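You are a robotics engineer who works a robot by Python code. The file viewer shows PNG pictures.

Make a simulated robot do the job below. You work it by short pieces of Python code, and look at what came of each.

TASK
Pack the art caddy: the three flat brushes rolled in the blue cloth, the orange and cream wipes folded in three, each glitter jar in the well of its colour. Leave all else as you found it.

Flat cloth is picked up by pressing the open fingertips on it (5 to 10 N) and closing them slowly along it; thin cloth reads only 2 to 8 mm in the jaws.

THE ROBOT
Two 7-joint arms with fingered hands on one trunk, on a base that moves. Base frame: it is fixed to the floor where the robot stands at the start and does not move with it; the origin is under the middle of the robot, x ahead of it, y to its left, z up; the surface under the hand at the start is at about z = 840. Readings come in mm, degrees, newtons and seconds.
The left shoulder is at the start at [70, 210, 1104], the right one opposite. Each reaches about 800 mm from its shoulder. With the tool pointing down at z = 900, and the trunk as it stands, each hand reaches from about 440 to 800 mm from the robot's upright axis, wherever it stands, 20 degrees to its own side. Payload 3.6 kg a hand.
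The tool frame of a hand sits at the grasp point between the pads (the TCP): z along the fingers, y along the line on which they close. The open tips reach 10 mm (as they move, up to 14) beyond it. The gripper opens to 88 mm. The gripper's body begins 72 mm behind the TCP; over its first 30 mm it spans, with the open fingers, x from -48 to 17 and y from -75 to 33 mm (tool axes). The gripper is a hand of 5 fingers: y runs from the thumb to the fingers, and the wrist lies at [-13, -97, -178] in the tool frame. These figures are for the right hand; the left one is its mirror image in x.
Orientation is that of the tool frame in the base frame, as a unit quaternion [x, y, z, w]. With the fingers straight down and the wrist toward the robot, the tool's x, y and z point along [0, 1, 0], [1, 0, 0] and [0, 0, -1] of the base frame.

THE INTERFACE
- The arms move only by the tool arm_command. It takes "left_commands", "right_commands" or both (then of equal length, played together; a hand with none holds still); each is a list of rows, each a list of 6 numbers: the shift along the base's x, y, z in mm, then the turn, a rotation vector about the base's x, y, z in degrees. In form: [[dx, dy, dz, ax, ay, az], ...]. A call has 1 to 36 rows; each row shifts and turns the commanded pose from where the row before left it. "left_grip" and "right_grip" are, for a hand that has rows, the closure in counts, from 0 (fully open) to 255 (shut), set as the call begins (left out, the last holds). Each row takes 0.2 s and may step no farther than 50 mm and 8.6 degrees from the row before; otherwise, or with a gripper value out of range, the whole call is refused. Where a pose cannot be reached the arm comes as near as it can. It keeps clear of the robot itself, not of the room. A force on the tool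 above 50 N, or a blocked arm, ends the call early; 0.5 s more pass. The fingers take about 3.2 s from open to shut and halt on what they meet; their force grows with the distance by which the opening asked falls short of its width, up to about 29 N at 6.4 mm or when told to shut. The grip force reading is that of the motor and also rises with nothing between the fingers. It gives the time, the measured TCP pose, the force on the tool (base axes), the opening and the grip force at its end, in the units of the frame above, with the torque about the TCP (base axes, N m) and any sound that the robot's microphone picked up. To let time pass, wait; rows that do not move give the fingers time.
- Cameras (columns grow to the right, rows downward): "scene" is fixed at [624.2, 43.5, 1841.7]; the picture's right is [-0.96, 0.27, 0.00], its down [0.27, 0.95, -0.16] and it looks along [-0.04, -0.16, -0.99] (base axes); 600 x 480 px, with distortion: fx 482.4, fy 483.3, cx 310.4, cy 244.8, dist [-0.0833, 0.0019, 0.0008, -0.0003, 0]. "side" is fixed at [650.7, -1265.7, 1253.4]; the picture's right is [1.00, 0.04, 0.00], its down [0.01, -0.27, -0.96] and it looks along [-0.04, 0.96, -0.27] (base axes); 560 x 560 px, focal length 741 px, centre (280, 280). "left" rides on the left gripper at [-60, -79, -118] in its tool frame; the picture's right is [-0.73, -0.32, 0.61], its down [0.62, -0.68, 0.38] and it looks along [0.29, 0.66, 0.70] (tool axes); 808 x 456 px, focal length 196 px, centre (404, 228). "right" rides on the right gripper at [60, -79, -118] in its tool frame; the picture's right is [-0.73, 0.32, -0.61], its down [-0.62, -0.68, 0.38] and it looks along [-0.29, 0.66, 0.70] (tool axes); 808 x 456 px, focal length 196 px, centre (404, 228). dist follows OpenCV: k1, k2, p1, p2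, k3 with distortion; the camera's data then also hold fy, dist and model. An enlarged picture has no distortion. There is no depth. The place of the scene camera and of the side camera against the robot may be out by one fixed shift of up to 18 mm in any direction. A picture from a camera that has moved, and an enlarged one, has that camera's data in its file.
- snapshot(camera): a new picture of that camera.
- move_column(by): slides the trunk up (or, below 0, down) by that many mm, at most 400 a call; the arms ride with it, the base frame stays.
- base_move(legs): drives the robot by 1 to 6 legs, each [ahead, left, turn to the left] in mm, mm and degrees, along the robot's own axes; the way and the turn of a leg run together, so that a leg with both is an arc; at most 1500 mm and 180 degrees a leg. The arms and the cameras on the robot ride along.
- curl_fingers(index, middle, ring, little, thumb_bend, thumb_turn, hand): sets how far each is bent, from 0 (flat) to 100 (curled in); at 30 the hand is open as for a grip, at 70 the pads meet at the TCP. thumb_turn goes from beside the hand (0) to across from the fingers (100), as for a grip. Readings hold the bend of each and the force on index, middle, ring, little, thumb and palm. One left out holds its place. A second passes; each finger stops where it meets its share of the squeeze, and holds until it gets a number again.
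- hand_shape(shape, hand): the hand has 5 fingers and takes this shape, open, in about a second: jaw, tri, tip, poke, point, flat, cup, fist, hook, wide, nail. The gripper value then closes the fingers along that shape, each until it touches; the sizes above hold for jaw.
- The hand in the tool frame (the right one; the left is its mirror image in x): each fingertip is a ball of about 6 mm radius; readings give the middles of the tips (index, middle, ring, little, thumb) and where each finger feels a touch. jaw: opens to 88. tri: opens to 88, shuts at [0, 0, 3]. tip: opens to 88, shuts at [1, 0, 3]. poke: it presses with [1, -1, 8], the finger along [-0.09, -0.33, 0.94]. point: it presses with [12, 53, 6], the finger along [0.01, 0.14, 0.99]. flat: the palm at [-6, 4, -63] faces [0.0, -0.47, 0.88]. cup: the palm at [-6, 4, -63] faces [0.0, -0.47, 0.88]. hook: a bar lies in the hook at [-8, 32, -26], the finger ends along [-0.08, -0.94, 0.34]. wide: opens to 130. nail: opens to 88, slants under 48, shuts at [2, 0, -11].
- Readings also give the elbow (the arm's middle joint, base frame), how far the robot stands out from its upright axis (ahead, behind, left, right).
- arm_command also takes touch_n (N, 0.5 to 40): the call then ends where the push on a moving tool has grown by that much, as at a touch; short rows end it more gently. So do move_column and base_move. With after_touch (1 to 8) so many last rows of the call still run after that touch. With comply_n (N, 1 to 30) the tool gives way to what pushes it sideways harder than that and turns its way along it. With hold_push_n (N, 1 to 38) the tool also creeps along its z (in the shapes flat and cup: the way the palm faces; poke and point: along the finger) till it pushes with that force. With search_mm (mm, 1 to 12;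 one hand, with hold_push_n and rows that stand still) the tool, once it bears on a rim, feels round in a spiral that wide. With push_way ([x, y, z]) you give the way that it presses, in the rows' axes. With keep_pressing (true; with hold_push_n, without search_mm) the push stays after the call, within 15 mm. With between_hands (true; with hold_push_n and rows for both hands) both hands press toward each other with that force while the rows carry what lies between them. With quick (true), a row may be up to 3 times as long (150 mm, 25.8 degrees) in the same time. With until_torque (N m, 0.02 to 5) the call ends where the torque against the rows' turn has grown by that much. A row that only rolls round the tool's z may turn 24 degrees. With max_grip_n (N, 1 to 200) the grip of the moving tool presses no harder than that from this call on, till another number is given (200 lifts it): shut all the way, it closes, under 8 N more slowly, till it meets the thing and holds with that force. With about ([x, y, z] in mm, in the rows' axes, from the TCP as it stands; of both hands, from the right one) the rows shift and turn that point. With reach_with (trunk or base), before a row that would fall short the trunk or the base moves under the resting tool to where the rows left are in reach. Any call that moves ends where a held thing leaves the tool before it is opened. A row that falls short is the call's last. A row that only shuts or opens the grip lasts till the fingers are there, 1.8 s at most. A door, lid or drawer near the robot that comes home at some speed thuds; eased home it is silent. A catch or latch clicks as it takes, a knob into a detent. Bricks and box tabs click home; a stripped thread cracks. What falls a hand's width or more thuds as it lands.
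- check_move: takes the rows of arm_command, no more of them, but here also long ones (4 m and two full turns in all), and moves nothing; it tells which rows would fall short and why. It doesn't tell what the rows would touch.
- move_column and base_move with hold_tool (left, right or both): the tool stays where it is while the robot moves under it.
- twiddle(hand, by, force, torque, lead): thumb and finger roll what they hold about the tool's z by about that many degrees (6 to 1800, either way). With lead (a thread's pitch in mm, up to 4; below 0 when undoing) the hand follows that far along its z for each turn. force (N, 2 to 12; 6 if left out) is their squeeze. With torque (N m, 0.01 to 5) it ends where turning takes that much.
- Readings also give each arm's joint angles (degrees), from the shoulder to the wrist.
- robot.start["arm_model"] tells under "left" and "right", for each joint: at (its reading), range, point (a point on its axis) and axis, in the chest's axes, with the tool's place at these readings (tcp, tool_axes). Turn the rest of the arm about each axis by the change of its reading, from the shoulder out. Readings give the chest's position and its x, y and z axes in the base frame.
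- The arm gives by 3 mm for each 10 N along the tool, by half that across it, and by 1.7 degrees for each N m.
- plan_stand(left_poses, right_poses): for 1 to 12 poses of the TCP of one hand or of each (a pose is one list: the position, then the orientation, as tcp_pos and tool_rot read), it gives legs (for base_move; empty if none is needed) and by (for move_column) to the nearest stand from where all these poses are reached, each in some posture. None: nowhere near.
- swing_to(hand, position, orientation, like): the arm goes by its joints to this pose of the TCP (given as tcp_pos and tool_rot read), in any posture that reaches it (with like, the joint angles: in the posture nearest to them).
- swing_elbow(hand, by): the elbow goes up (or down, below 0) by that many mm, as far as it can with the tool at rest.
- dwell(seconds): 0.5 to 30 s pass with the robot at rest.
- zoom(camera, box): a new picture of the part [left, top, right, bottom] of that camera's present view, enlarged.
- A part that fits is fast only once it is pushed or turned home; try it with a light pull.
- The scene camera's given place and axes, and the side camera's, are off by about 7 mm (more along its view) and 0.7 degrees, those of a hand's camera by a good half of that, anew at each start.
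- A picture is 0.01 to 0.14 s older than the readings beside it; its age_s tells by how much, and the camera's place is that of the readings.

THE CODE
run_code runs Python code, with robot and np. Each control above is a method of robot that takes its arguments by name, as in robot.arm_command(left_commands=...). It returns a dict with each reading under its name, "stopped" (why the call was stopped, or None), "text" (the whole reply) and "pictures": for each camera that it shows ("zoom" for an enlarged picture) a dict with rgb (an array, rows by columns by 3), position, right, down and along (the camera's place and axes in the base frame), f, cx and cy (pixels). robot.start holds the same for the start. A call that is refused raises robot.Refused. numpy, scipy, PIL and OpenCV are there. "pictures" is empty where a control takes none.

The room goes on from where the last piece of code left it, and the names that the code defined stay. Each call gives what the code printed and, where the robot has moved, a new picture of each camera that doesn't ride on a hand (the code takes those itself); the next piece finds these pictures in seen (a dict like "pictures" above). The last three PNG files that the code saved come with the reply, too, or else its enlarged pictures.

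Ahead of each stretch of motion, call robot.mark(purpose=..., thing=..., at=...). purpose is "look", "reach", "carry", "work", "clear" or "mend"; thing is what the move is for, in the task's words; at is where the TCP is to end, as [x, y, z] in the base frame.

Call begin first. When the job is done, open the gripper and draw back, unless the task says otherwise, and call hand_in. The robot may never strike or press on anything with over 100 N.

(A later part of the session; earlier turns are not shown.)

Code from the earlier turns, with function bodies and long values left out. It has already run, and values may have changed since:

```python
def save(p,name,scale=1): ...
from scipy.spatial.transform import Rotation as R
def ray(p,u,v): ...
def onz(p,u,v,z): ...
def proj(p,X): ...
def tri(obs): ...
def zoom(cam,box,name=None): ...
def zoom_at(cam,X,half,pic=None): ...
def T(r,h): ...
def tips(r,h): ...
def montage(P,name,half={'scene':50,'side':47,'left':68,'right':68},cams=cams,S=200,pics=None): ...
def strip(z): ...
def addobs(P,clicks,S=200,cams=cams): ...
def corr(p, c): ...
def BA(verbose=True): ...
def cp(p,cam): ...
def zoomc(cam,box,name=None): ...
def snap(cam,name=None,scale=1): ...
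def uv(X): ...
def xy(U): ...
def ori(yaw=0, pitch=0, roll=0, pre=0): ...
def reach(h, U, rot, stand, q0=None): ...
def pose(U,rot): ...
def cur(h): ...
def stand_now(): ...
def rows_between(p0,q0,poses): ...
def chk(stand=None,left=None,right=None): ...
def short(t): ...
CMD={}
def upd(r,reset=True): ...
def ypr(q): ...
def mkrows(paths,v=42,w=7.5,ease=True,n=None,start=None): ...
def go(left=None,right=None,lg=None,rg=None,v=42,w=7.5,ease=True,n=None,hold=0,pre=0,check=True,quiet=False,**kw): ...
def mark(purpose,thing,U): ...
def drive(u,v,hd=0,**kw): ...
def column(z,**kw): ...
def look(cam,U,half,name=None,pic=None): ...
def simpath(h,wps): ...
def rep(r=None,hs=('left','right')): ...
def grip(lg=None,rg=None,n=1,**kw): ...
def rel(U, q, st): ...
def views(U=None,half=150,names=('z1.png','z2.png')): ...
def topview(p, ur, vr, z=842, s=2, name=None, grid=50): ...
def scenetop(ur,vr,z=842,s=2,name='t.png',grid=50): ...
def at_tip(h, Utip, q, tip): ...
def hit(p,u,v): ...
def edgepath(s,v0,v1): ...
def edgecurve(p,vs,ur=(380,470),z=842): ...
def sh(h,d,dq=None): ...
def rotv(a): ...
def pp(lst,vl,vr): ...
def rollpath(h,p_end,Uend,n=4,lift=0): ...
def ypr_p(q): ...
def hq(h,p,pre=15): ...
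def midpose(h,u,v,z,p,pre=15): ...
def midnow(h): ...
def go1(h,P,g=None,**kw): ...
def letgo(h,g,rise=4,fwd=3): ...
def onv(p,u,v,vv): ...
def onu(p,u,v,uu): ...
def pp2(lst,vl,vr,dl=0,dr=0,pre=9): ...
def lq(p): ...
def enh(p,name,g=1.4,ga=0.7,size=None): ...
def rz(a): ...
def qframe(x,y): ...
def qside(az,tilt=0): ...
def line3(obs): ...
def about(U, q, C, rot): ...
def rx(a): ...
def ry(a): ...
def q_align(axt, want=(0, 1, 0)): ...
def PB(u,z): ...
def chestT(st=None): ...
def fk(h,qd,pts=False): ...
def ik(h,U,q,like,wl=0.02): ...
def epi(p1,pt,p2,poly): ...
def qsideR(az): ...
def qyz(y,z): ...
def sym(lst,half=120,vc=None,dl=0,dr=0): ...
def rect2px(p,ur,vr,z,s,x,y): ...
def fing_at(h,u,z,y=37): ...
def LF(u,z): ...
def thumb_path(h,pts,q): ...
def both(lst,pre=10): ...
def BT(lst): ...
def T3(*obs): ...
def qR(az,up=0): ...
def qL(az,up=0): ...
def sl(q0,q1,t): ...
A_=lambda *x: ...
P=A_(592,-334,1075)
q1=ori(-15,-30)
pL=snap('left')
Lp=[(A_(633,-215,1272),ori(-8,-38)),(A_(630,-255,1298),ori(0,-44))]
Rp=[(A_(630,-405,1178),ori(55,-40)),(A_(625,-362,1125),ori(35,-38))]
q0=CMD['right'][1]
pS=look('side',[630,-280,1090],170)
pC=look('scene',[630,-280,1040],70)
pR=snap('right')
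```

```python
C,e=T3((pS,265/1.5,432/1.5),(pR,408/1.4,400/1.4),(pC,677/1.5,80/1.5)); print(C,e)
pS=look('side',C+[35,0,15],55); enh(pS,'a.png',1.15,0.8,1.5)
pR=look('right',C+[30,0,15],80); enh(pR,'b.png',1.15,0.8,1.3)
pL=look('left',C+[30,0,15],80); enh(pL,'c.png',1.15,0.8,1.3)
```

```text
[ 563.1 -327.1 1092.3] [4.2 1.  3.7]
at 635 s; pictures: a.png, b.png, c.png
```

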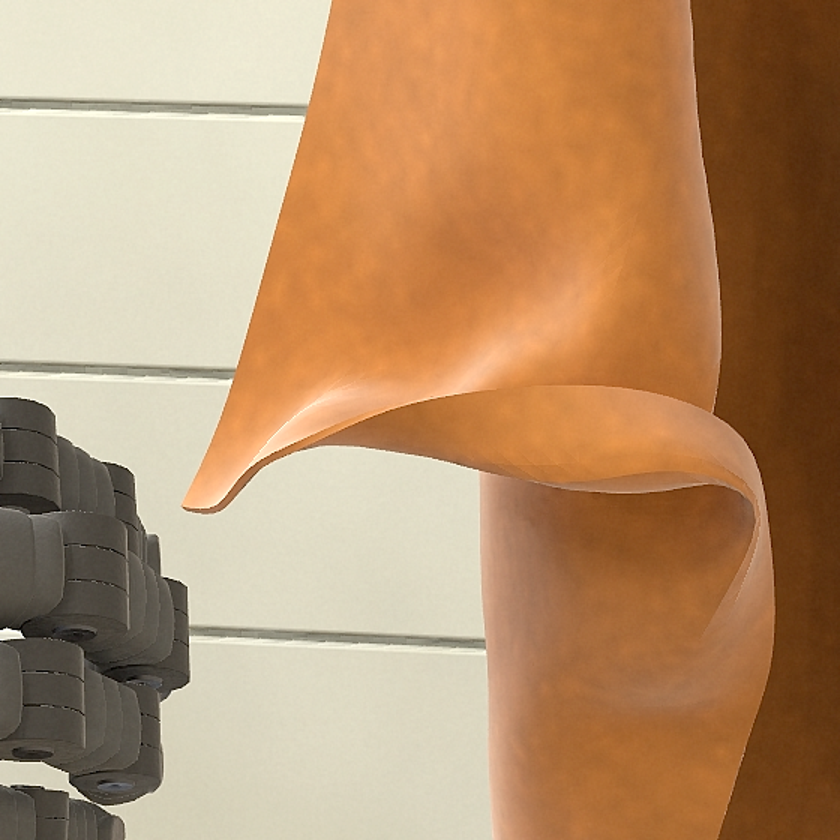

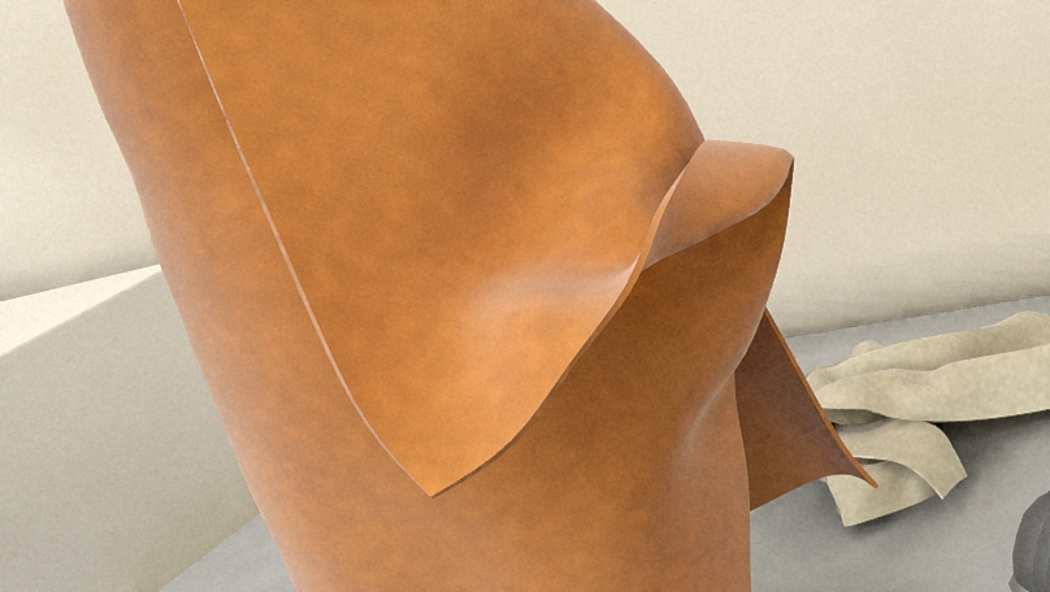

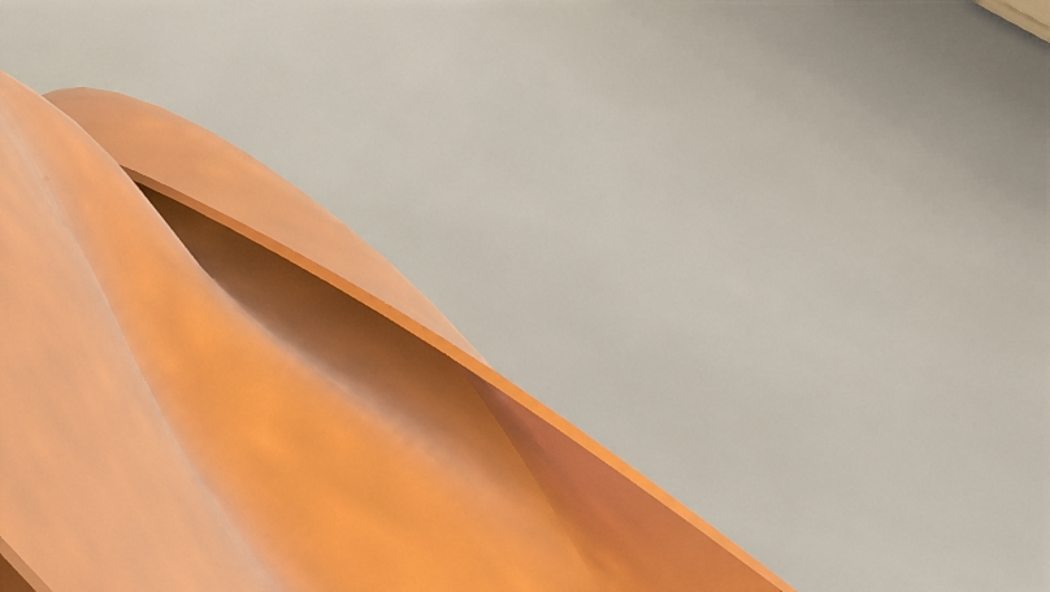

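```python
C,e=T3((pS,183/1.5,508/1.5),(pR,433/1.3,495/1.3)); print(C,e)
polyR=np.array([(433,495),(480,468),(520,435),(560,375),(610,310),(640,262),(660,205),(700,143)])/1.3
for pt in [(220,508),(260,462),(310,440),(370,412),(450,393),(550,386)]: print(pt,epi(pS,np.array(pt)/1.5,pR,polyR))
polyR=np.array([(433,495),(385,445),(350,395),(310,315),(255,185),(180,0)])/1.3
for pt in [(205,460),(228,395),(250,310),(290,160)]: print(pt,epi(pS,np.array(pt)/1.5,pR,polyR))
```

```text
[ 560.6 -329.7 1093.7] [0.1 0.1]
(220, 508) (0.0005144416565779015, array([ 570.1, -339.1, 1095.8]), array([400. , 334.6]))
(260, 462) (0.059041761504750837, array([ 580.4, -349.3, 1104.9]), array([453.8, 258.5]))
(310, 440) (0.05113684737802041, array([ 589.1, -351.5, 1108.7]), array([481.9, 218.2]))
(370, 412) (0.08032877121314824, array([ 598.6, -351.8, 1113.3]), array([501.5, 175.2]))
(450, 393) (0.004501753485587946, array([ 609.8, -348.8, 1116. ]), array([516.9, 143.4]))
(550, 386) (0.03498606606205509, array([ 623.4, -343.5, 1116.6]), array([532.3, 119.5]))
(205, 460) (0.04985046678878122, array([ 562.4, -324.1, 1100.3]), array([301.7, 348.1]))
(228, 395) (0.0010372388915850263, array([ 564.6, -319.3, 1109.5]), array([269.2, 303.8]))
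(250, 310) (0.12658169591111623, array([ 567.6, -316.4, 1122.1]), array([238.5, 242.3]))
(290, 160) (0.12626761845022252, array([ 573.5, -312.6, 1144.5]), array([190.4, 128.1]))
at 635 s; pictures: none, as the robot has not moved
```

```python
HL=cur('left')[0]
zz=A_(0.94,0,0.34); yy=A_(-0.2,-0.8,0.56); yy-=zz*(yy@zz)/(zz@zz); qe=qframe(np.cross(yy,zz),yy)
Pe=A_(583,-331,1113)
def turn(q,a): return R.from_euler('z',a,degrees=True)*q
for yw,Hn in ((25,A_(640,-230,1290)),(35,A_(640,-220,1290)),(45,A_(630,-200,1290))):
    Pn=Hn+R.from_euler('z',yw,degrees=True).apply(Pe-HL); qn=turn(qe,yw); zt=uv(qn.apply([0,0,1]))
    print(yw,Pn,short(chk(None,left=[(Hn,ori(yw,-44)),(Hn,ori(yw,-44)),(A_(635,-191,1232),ori(-10,-30))],right=[(Pn-60*zt,qn),(Pn,qn),(A_(635,-409,1232),ori(10,-30))])))
```

```text
25 [ 628.5 -313.5 1104.4] every row is in reach
35 [ 643.2 -304.2 1104.4] right hand would fall short: row 3 (row 3: the arm would meet the robot's body; short by 130.0 mm and 72.0 degrees; another posture of the arm reaches the last pose; with
45 [ 647.8 -282.4 1104.4] right hand would fall short: row 3 (row 3: the arm would meet the robot's body; short by 141.0 mm and 71.0 degrees; another posture of the arm reaches the last pose; with
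at 635 s; pictures: scene, side
```

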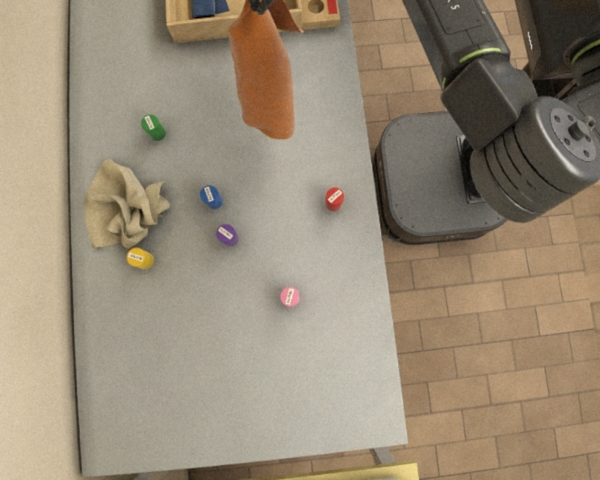

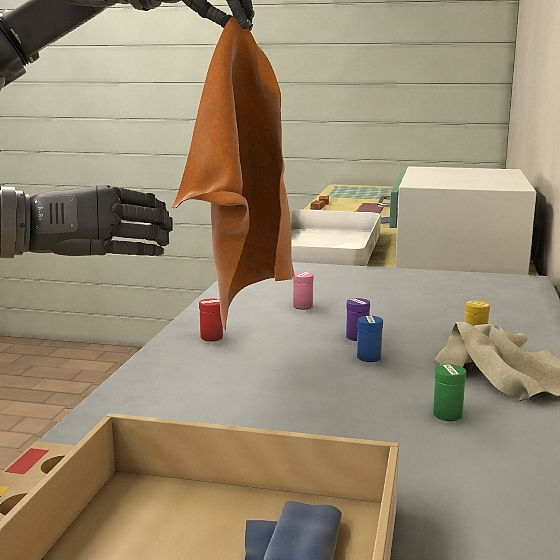

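```python
yw=25; Hn=A_(640,-230,1290)
Pn=Hn+R.from_euler('z',yw,degrees=True).apply(Pe-HL); qn=turn(qe,yw); zt=uv(qn.apply([0,0,1]))
mark('reach','orange wipe corner',Pn)
r=go(left=[(Hn,ori(yw,-44))],right=[(Pn-62*zt,qn)],rg=130,v=14,w=4.5,hold=7)
pS=look('side',Pn,60); enh(pS,'a.png',1.15,0.8,1.5)
pR=look('right',Pn,100); enh(pR,'b.png',1.15,0.8,1.3)
pC=look('scene',Pn,60); enh(pC,'c.png',1.15,0.8,1.5)
```

```text
>> left_mean force [-1.27, 0.35, -1.07]
  >> right_mean force [-2.87, -0.6, -0.88]
  >> stops so far 1, the hardest at 97 N
L t=640.5 uv [ 638.3 -233.3 1289.8] ypr [ 25.  -43.8   0.1] F [-1.3  0.1 -1.3] w 0.0 g 11.8 ff [0.0, 0.1, 0.0, 0.1, 0.0, 0.0] q [148, 4, -134, 109, 64, -81, 124] elz 1499.0
R t=640.5 uv [ 574.3 -340.9 1084.2] ypr [-79.1 -34.  114.4] F [-2.7 -1.  -0.8] w 42.5 g 0.0 ff [0.1, 0.0, 0.0, 0.0, 0.0, 0.1] q [15, 14, -53, 99, -108, -68, 173] elz 958.0
at 641 s; pictures: scene, side, a.png, b.png, c.png
```

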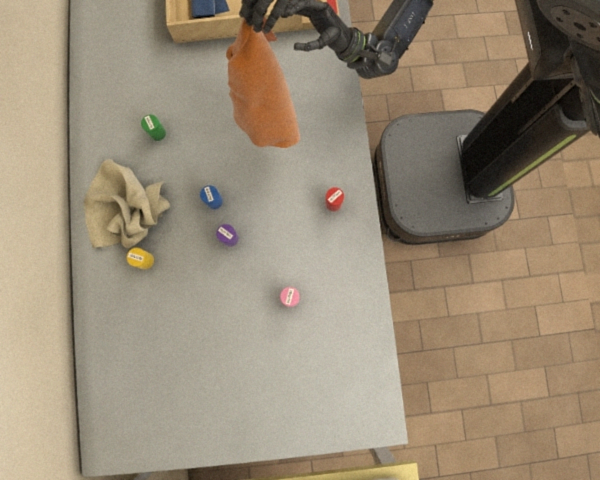

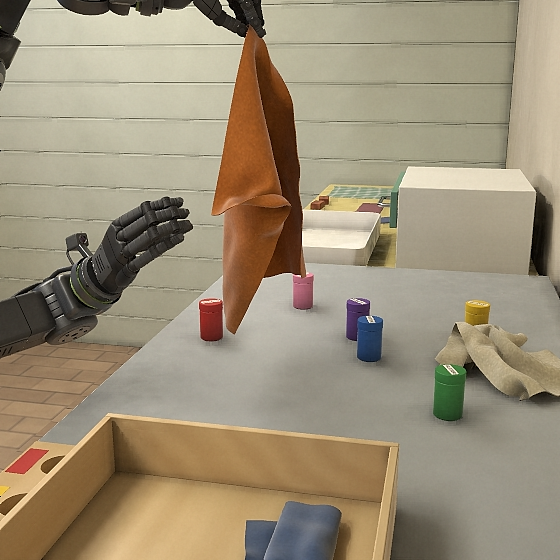

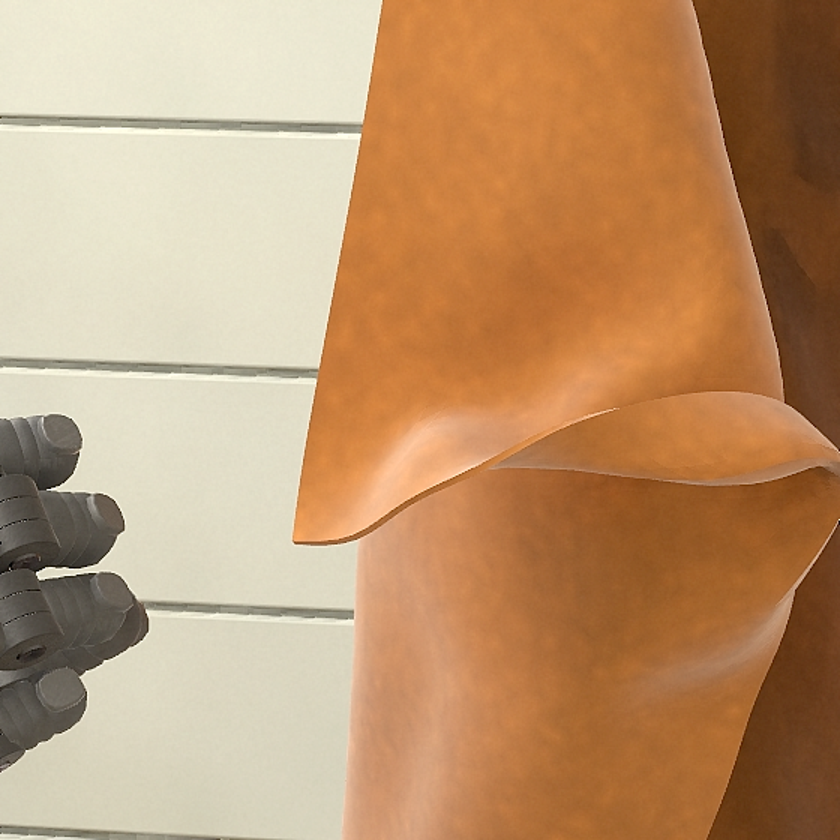

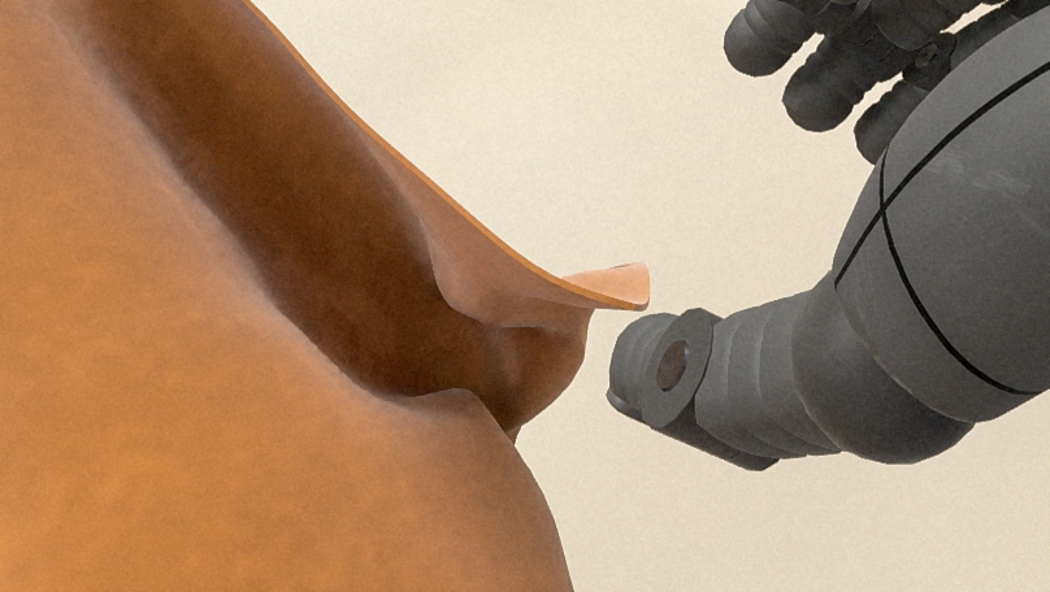

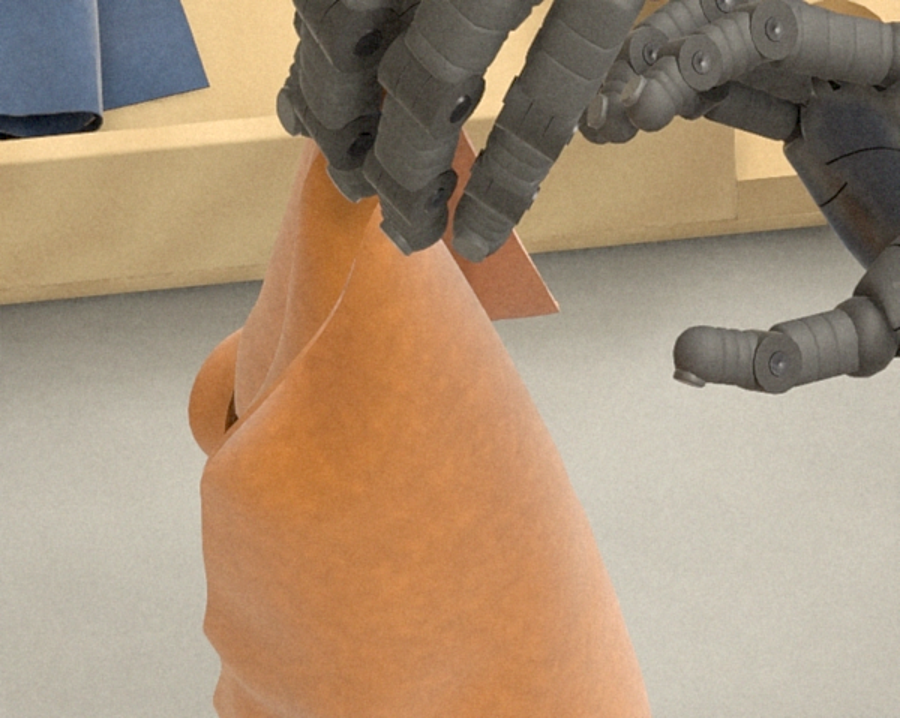

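```python
C,e=T3((pS,293/1.5,542/1.5),(pR,640/1.3,307/1.3),(pC,559/1.5,312/1.5)); print(C,e)
polyR=np.array([(640,307),(580,290),(520,252),(440,190),(350,110),(250,0)])/1.3
for pt in [(301,470),(312,400),(330,290)]: print(pt,epi(pS,np.array(pt)/1.5,pR,polyR))
def intool(h,X,U=None,q=None):
    if U is None: U,q=cur(h)
    return q.inv().apply(xy(np.array(X,float)-U))
print(intool('right',C,Pn,qn))
print(robot.start['arm_model']['right']['range'])
P=C-uv(qn.apply([-14,-6,-24]))
print(P,short(chk(None,left=[(Hn,ori(yw,-44)),(A_(637,-205,1275),ori(10,-38)),(A_(635,-191,1232),ori(-10,-30))],right=[(P,qn),(A_(635,-375,1150),sl(qn,ori(10,-30),0.5)),(A_(635,-409,1232),ori(10,-30))])))
```

```text
[ 606.6 -323.9 1084.9] [2.6 3.  2.9]
(301, 470) (0.09032056007176731, array([ 609.6, -319.5, 1096.6]), array([439.2, 218.7]))
(312, 400) (0.04476563171023, array([ 610.3, -314.8, 1107.6]), array([396.9, 191.5]))
(330, 290) (0.1580996553431492, array([ 611.9, -308.9, 1125.2]), array([338.5, 146.2]))
[ -8.2  -5.9 -29.4]
[[-66.0, 170.0], [-23.0, 147.0], [-147.0, 147.0], [2.0, 144.0], [-164.0, 164.0], [-81.0, 81.0], [-172.0, 172.0]]
[ 621.  -313.3 1107. ] every row is in reach
at 641 s; pictures: scene, side
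```

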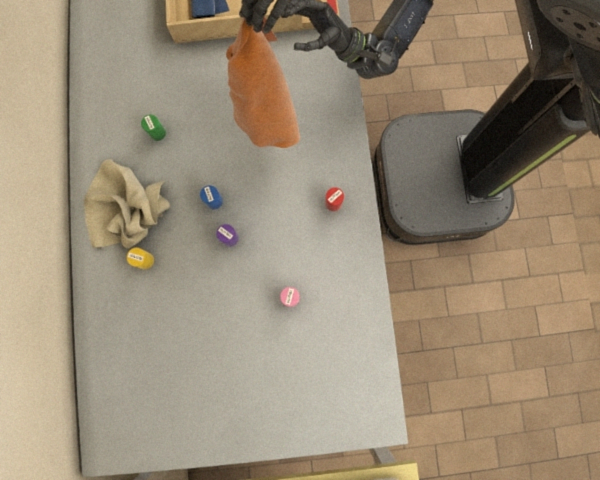

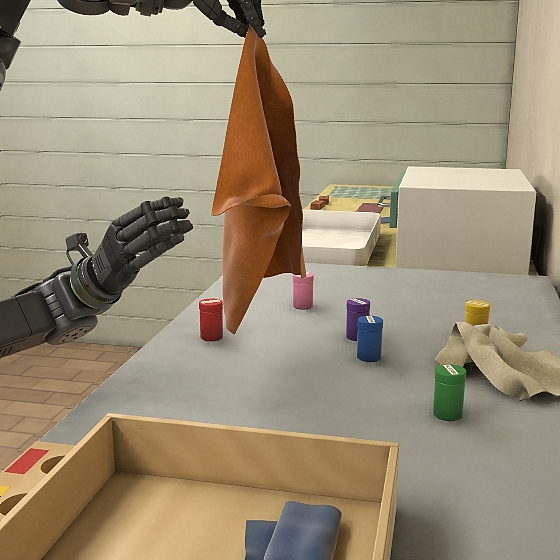

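```python
P=A_(624,-312,1106.5)
mark('reach','orange wipe corner',P)
r=go(right=[(P,qn)],v=14)
pS=look('side',P,60); enh(pS,'a.png',1.15,0.8,1.5)
pR=look('right',P,100); enh(pR,'b.png',1.15,0.8,1.3)
```

```text
>> stops so far 1, the hardest at 97 N
R t=643.1 uv [ 622.8 -314.7 1106.8] ypr [-79.1 -34.  114.4] F [-3.3 -0.3 -1.2] w 42.5 g 0.1 ff [0.0, 0.0, 0.0, 0.0, 0.0, 0.1] q [22, 8, -52, 90, -106, -65, 172] elz 970.0
at 643 s; pictures: scene, side, a.png, b.png
```

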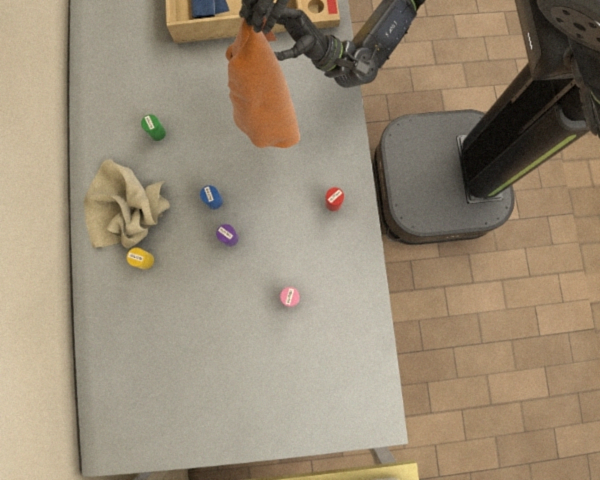

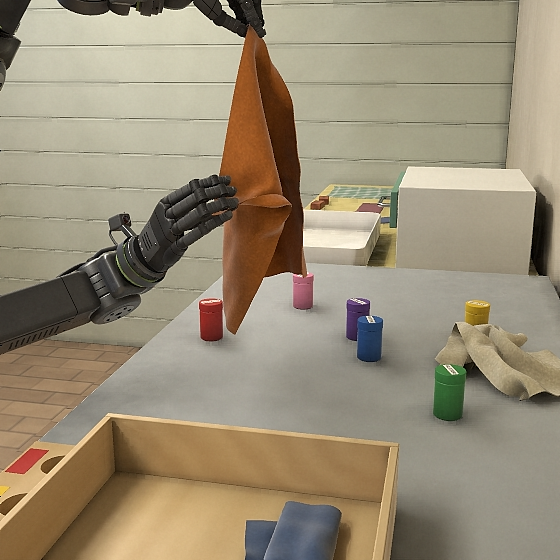

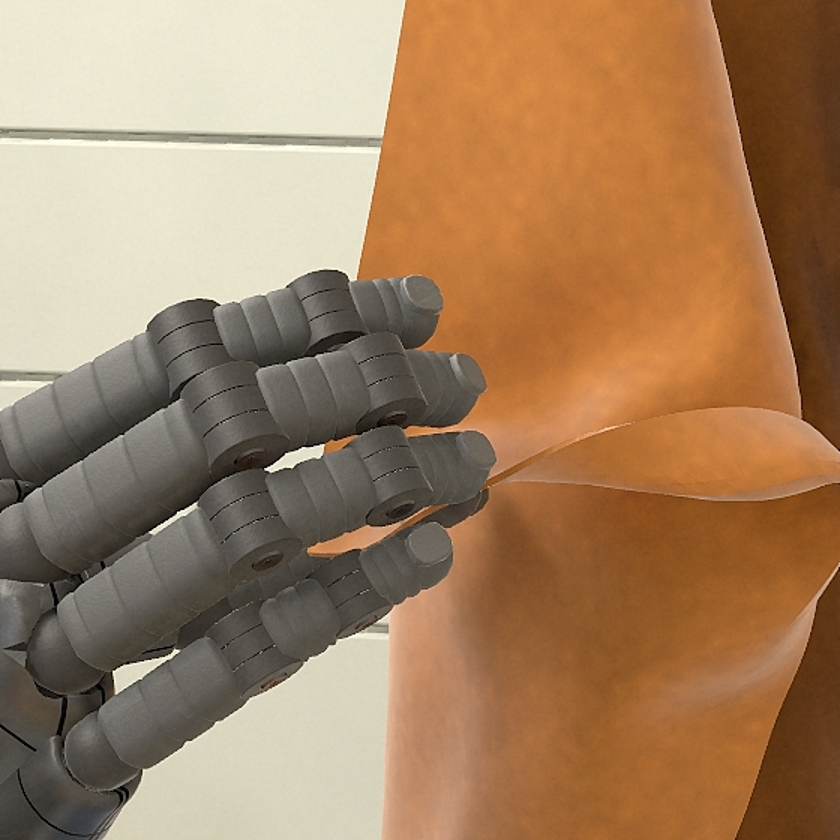

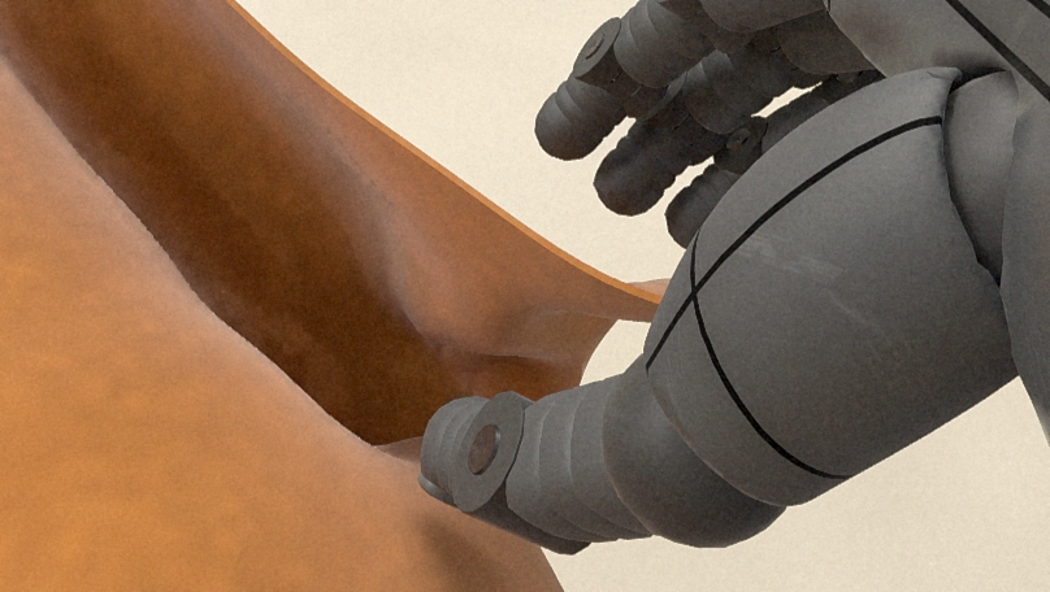

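```python
r=grip(rg=255,max_grip_n=7,n=11)
pS=look('side',P,60); enh(pS,'a.png',1.15,0.8,1.5)
pR=look('right',P,100); enh(pR,'b.png',1.15,0.8,1.3)
```

```text
>> left_mean force [-1.39, 0.29, -1.14]
  >> right_mean force [-3.13, 0.07, -1.05]
  >> stops so far 1, the hardest at 97 N
R t=647.5 uv [ 622.8 -314.8 1106.9] ypr [-79.1 -34.  114.4] F [-2.8 -0.1 -1. ] w 0.0 g 6.6 ff [0.0, 0.0, 0.0, 0.0, 0.0, 0.1] q [22, 8, -52, 90, -106, -65, 172] elz 970.0
at 648 s; pictures: scene, side, a.png, b.png
```

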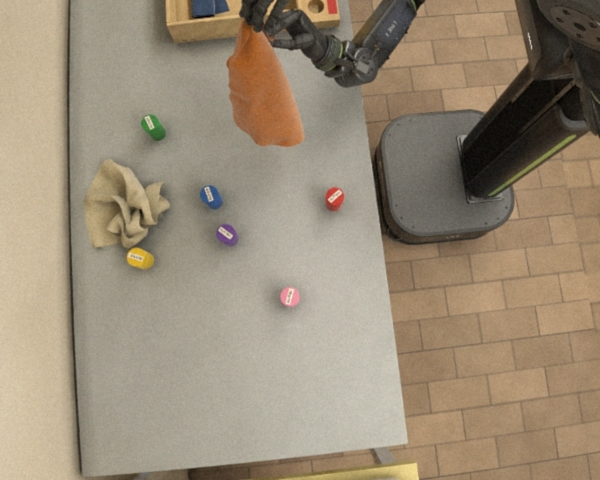

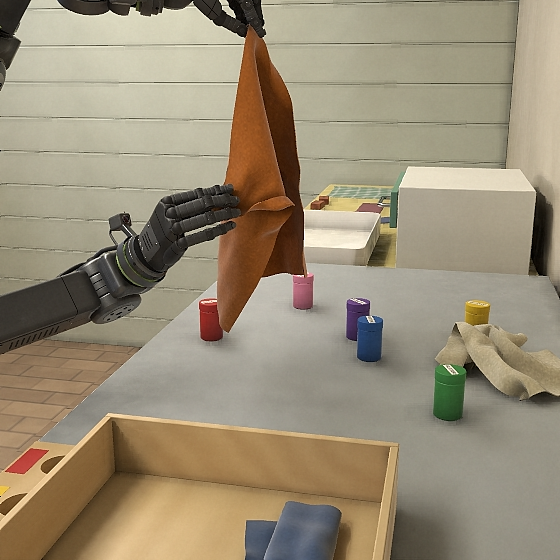

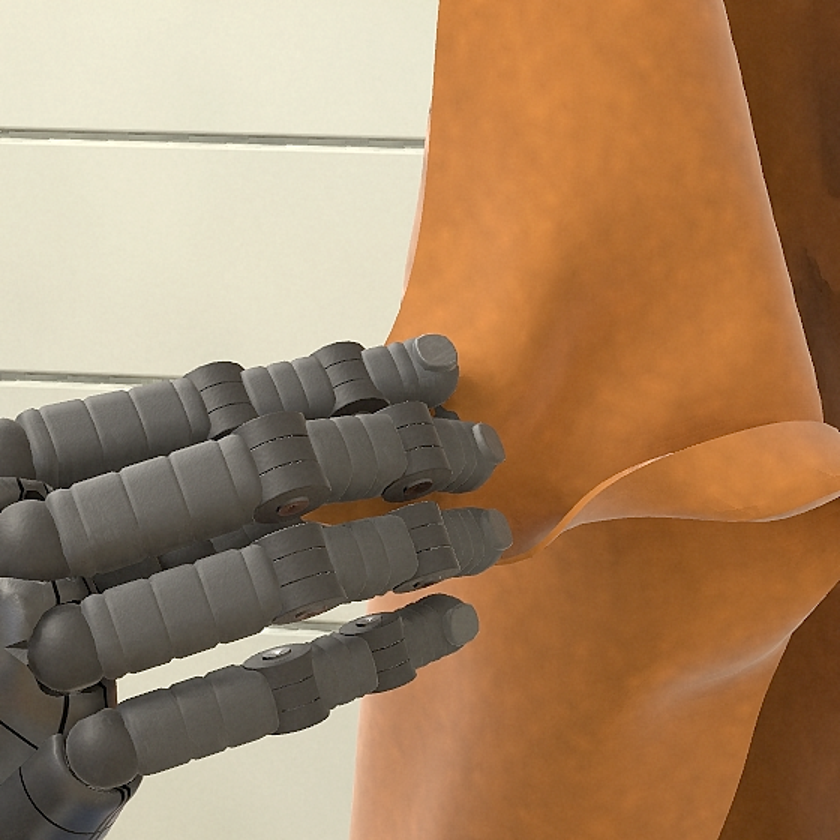

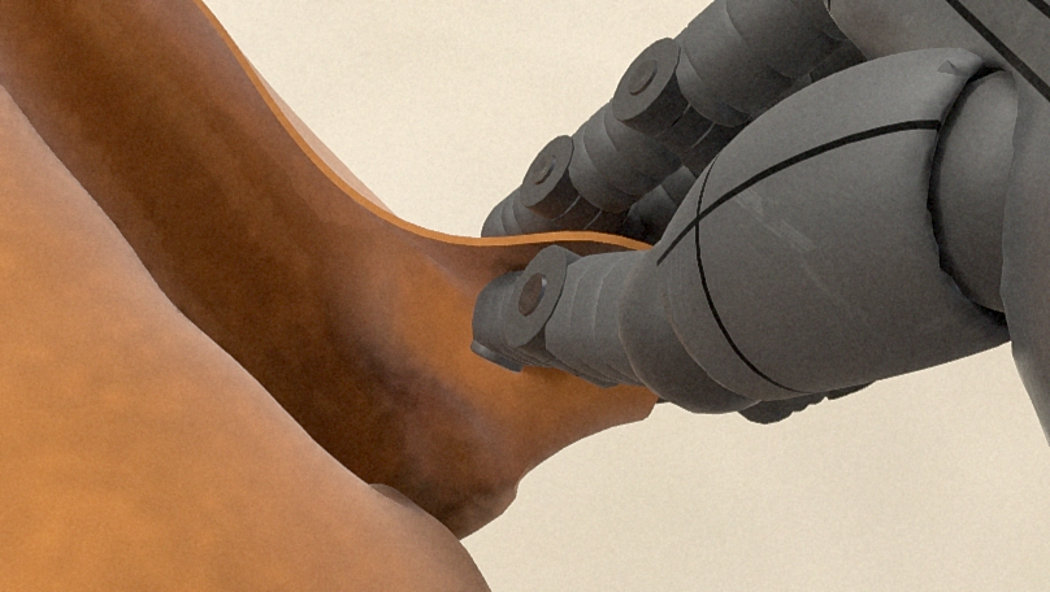

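```python
r=grip(rg=255,max_grip_n=12,n=1)
q1=ori(8,-30)
Lp=[(A_(637,-208,1272),ori(10,-38)),(A_(635,-197,1232),ori(-8,-30))]
Rp=[(A_(630,-368,1158),sl(qn,q1,0.5)),(A_(635,-403,1232),q1)]
mark('work','orange wipe',[635,-403,1232])
r=go(left=Lp,right=Rp,v=16,w=6,hold=5)
pS=look('side',[635,-300,1090],170); enh(pS,'a.png',1.15,0.8,1.5)
pL=snap('left'); enh(pL,'b.png',1.1,0.8,1.4)
pR=snap('right'); enh(pR,'c.png',1.1,0.8,1.4)
```

```text
>> left_mean force [-1.4, 0.31, -1.13]
  >> right_mean force [-3.08, 0.06, -1.05]
  >> stops so far 1, the hardest at 97 N
R t=647.9 uv [ 622.8 -314.8 1106.8] ypr [-79.1 -34.  114.4] F [-3.3 -0.3 -0.8] w 0.0 g 12.0 ff [0.1, 0.0, 0.0, 0.1, 0.0, 0.1] q [22, 8, -52, 90, -106, -65, 172] elz 970.0
  >> left_mean force [-0.21, 0.22, -0.69]
  >> right_mean force [-0.26, -0.32, -1.51]
  >> stops so far 1, the hardest at 97 N
L t=652.6 uv [ 633.2 -200.1 1232.4] ypr [ -8.1 -30.2   0.2] F [-0.4  0.4 -1. ] w 0.0 g 11.8 ff [0.0, 0.0, 0.0, 0.0, 0.0, 0.0] q [136, 40, -124, 122, 44, -56, 96] elz 1414.0
R t=652.6 uv [ 633.6 -405.9 1232.2] ypr [  7.8 -30.2  -0. ] F [-0.4 -0.5 -1.1] w 0.0 g 12.0 ff [0.0, 0.0, 0.1, 0.0, 0.1, 0.0] q [85, 43, -66, 122, 36, -81, 64] elz 1237.0
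at 653 s; pictures: scene, side, a.png, b.png, c.png
```

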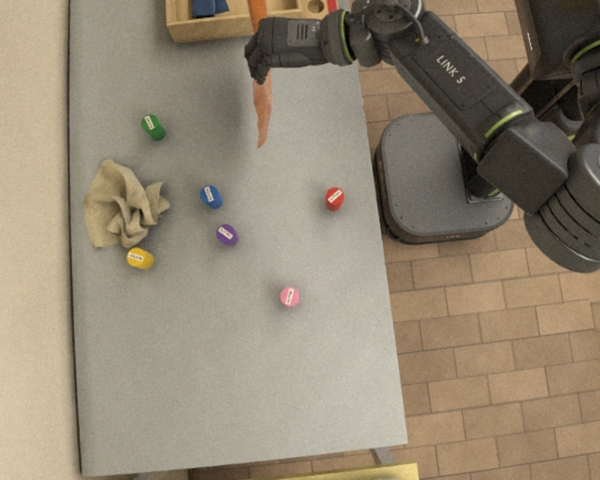

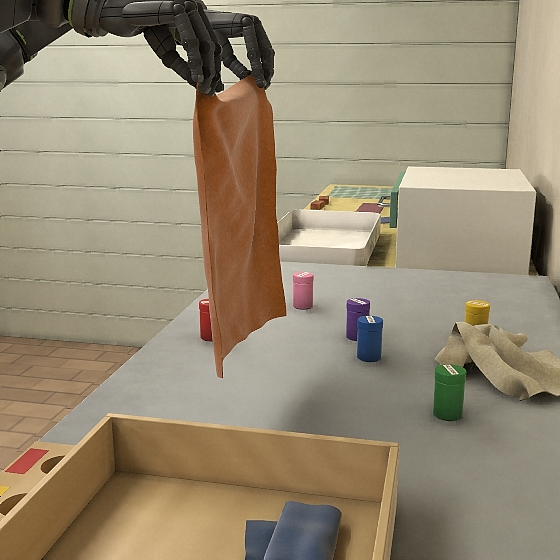

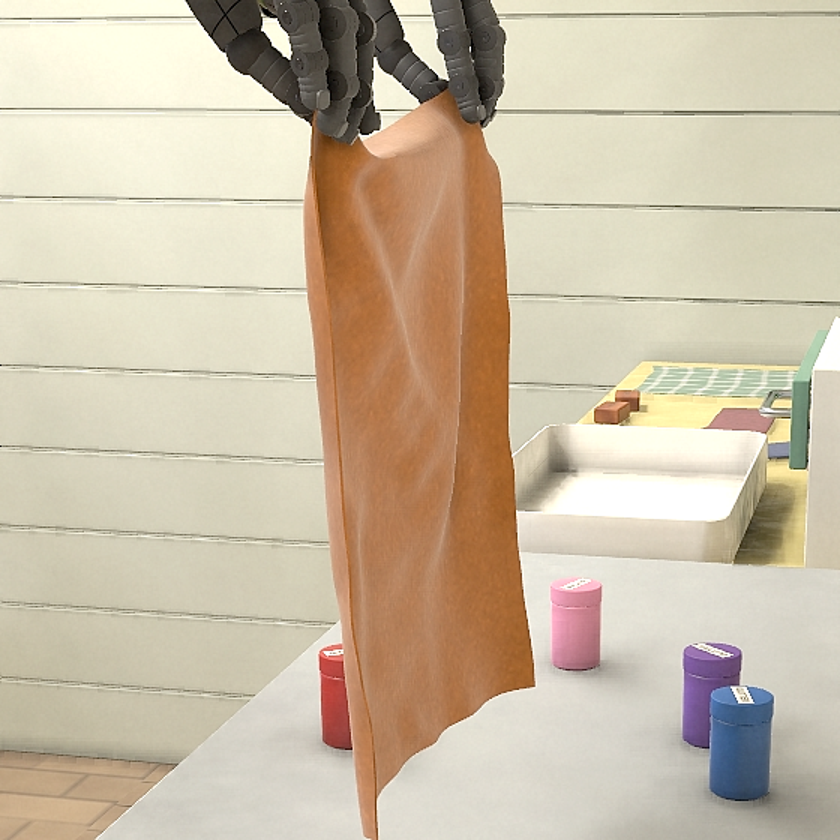

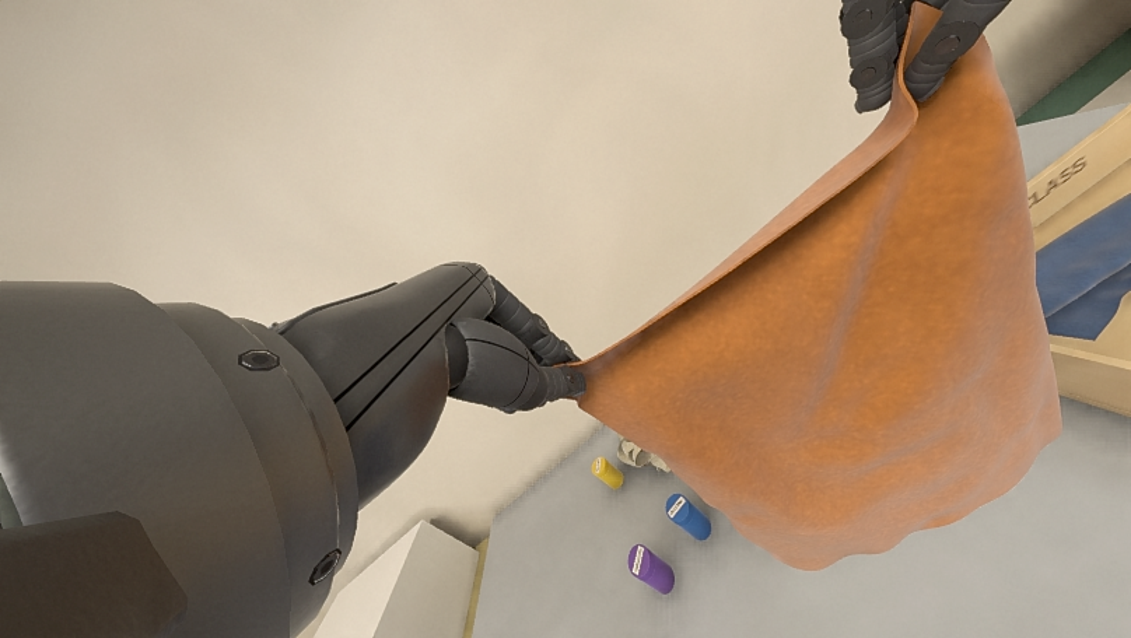

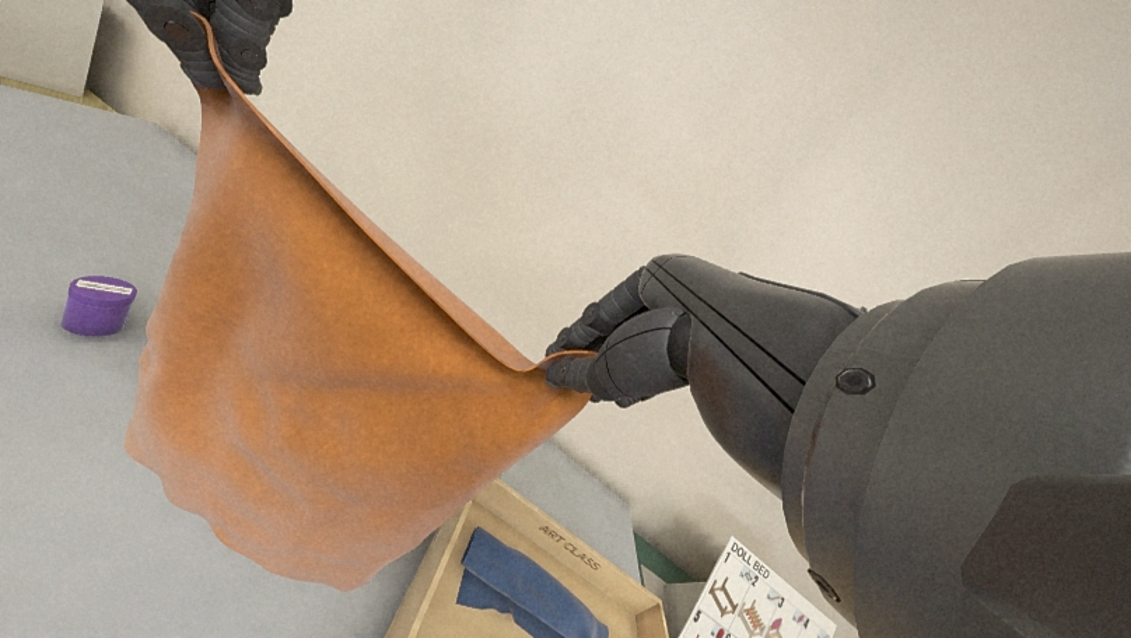

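```python
pS=look('side',[635,-300,960],90); enh(pS,'a.png',1.15,0.8,1.5)
pL=snap('left'); pR=snap('right')
pL2=look('left',[635,-400,1225],70); enh(pL2,'b.png',1.15,0.8,1.2)
pR2=look('right',[635,-200,1225],70); enh(pR2,'c.png',1.15,0.8,1.2)
```

```text
at 653 s; pictures: a.png, b.png, c.png
```

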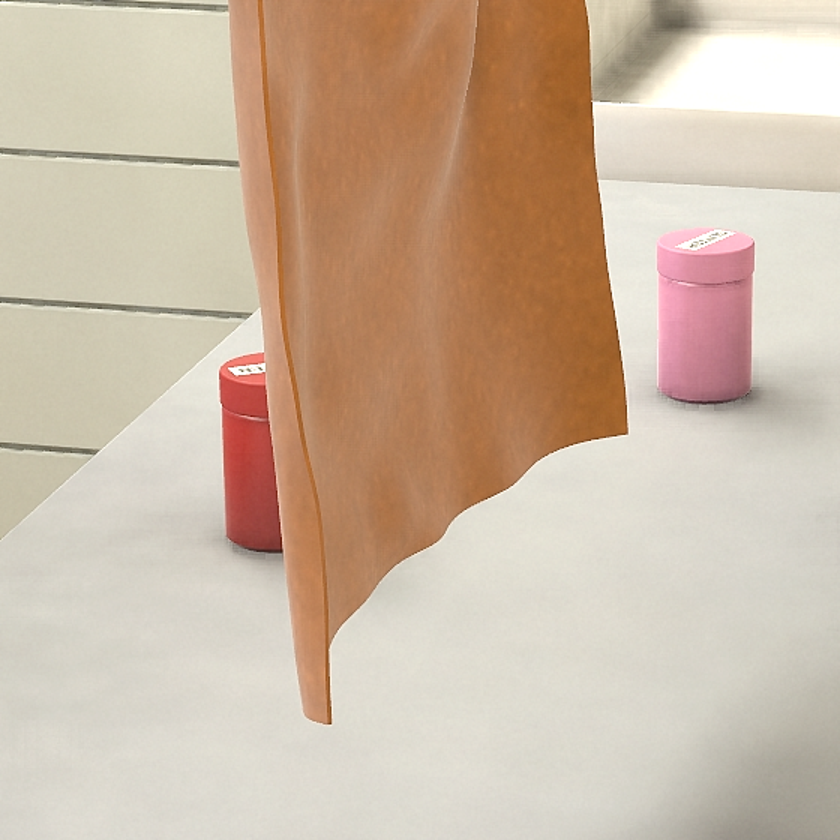

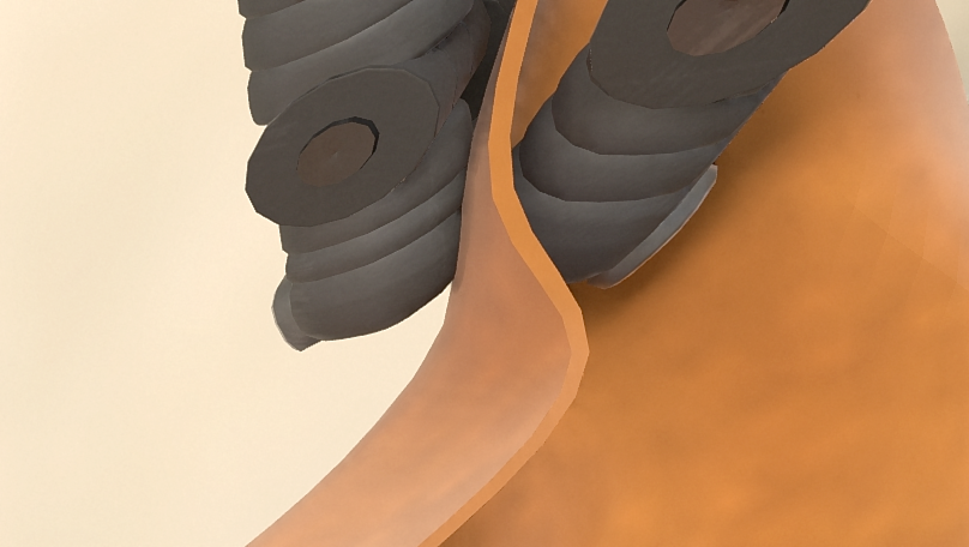

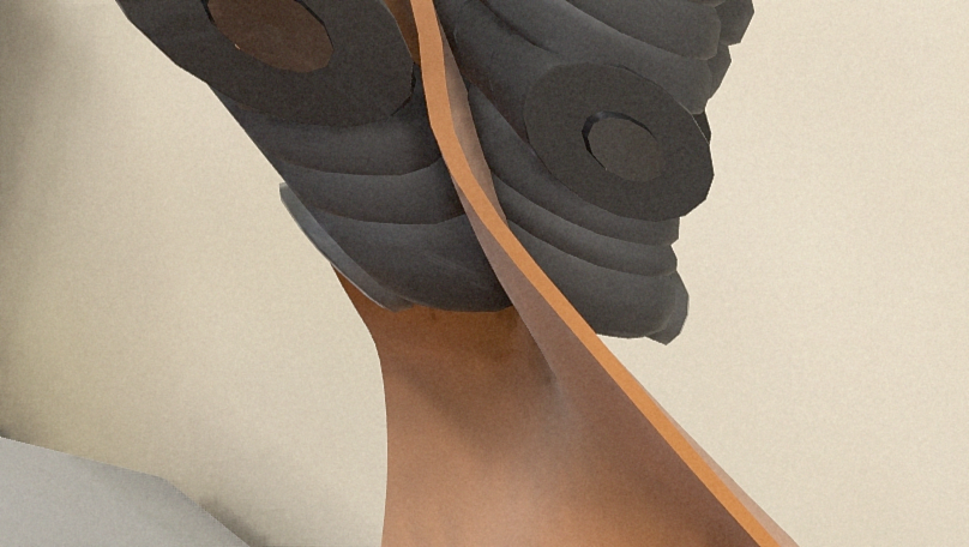

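```python
print('BL',T3((pS,628/1.5,433/1.5),(pR,126/1.4,450/1.4)))
print('BR',T3((pS,331/1.5,724/1.5),(pL,1061/1.4,433/1.4)),T3((pS,331/1.5,724/1.5),(pR,350/1.4,590/1.4)))
pC=look('scene',[635,-300,960],90); enh(pC,'a.png',1.15,0.8,1.5)
pS2=look('side',[635,-300,1215],70); enh(pS2,'b.png',1.15,0.8,1.5)
```

```text
BL (array([ 659.4, -206.4,  922.2]), array([12.3, 12.3]))
BR (array([ 642.7, -422.1,  926.1]), array([3.6, 3.6])) (array([ 644.7, -423.4,  926.9]), array([2.1, 2.1]))
at 653 s; pictures: a.png, b.png
```

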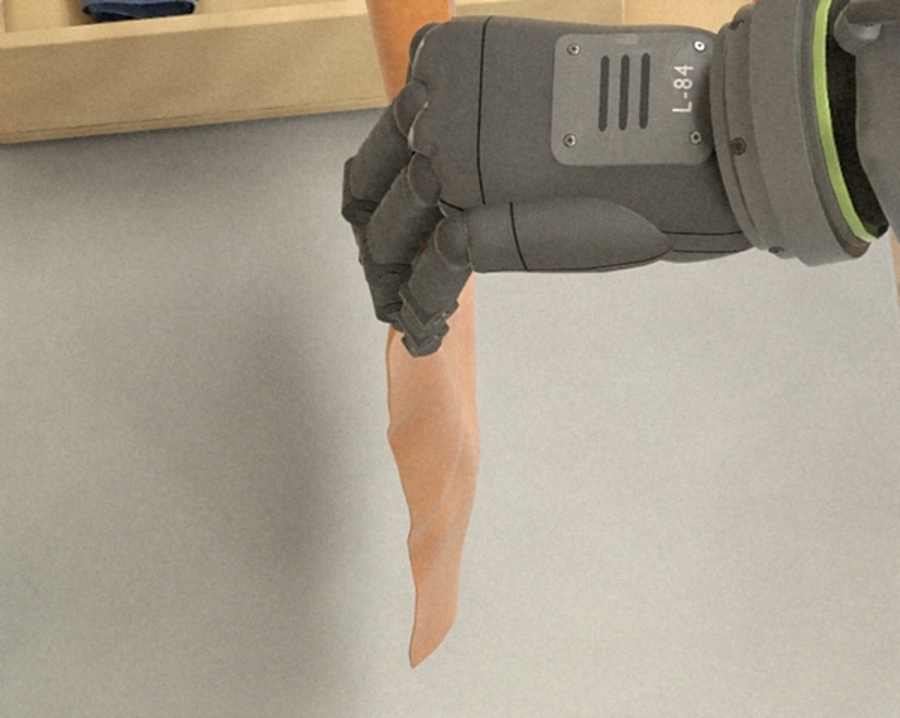

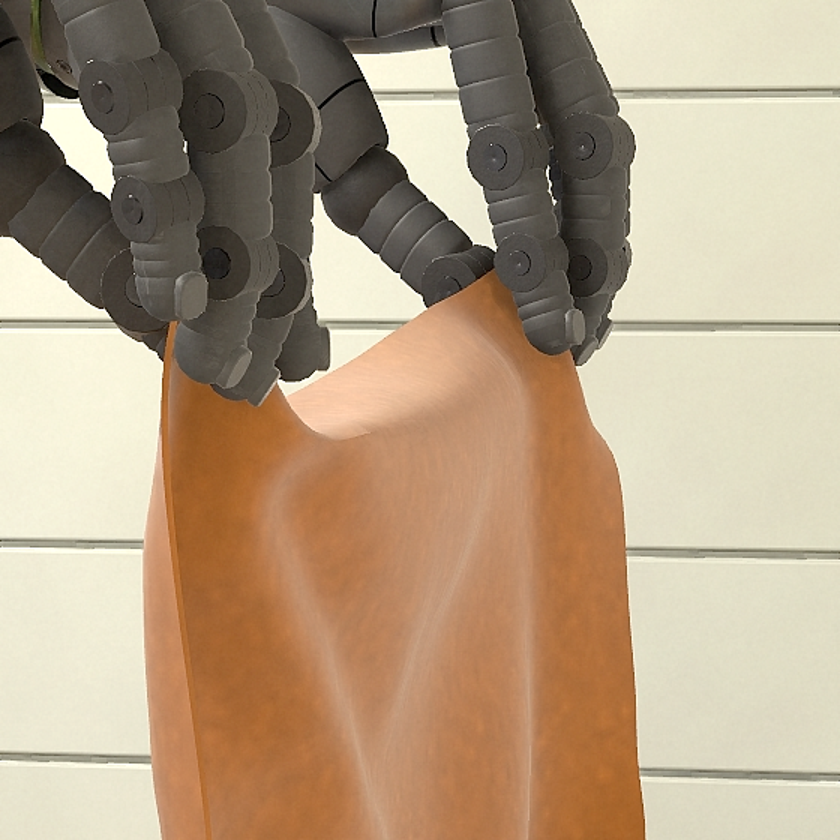

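```python
print('BL',T3((pS,628/1.5,433/1.5),(pC,413/1.5,667/1.5)))
try:
    import numba; print('numba',numba.__version__)
except Exception as e: print(e)
import shutil,os; print(shutil.which('gcc'),shutil.which('cc'),os.cpu_count())
```

```text
BL (array([ 666.4, -190.8,  923.9]), array([0.6, 0.6]))
No module named 'numba'
None None 2
at 653 s; pictures: none, as the robot has not moved
```

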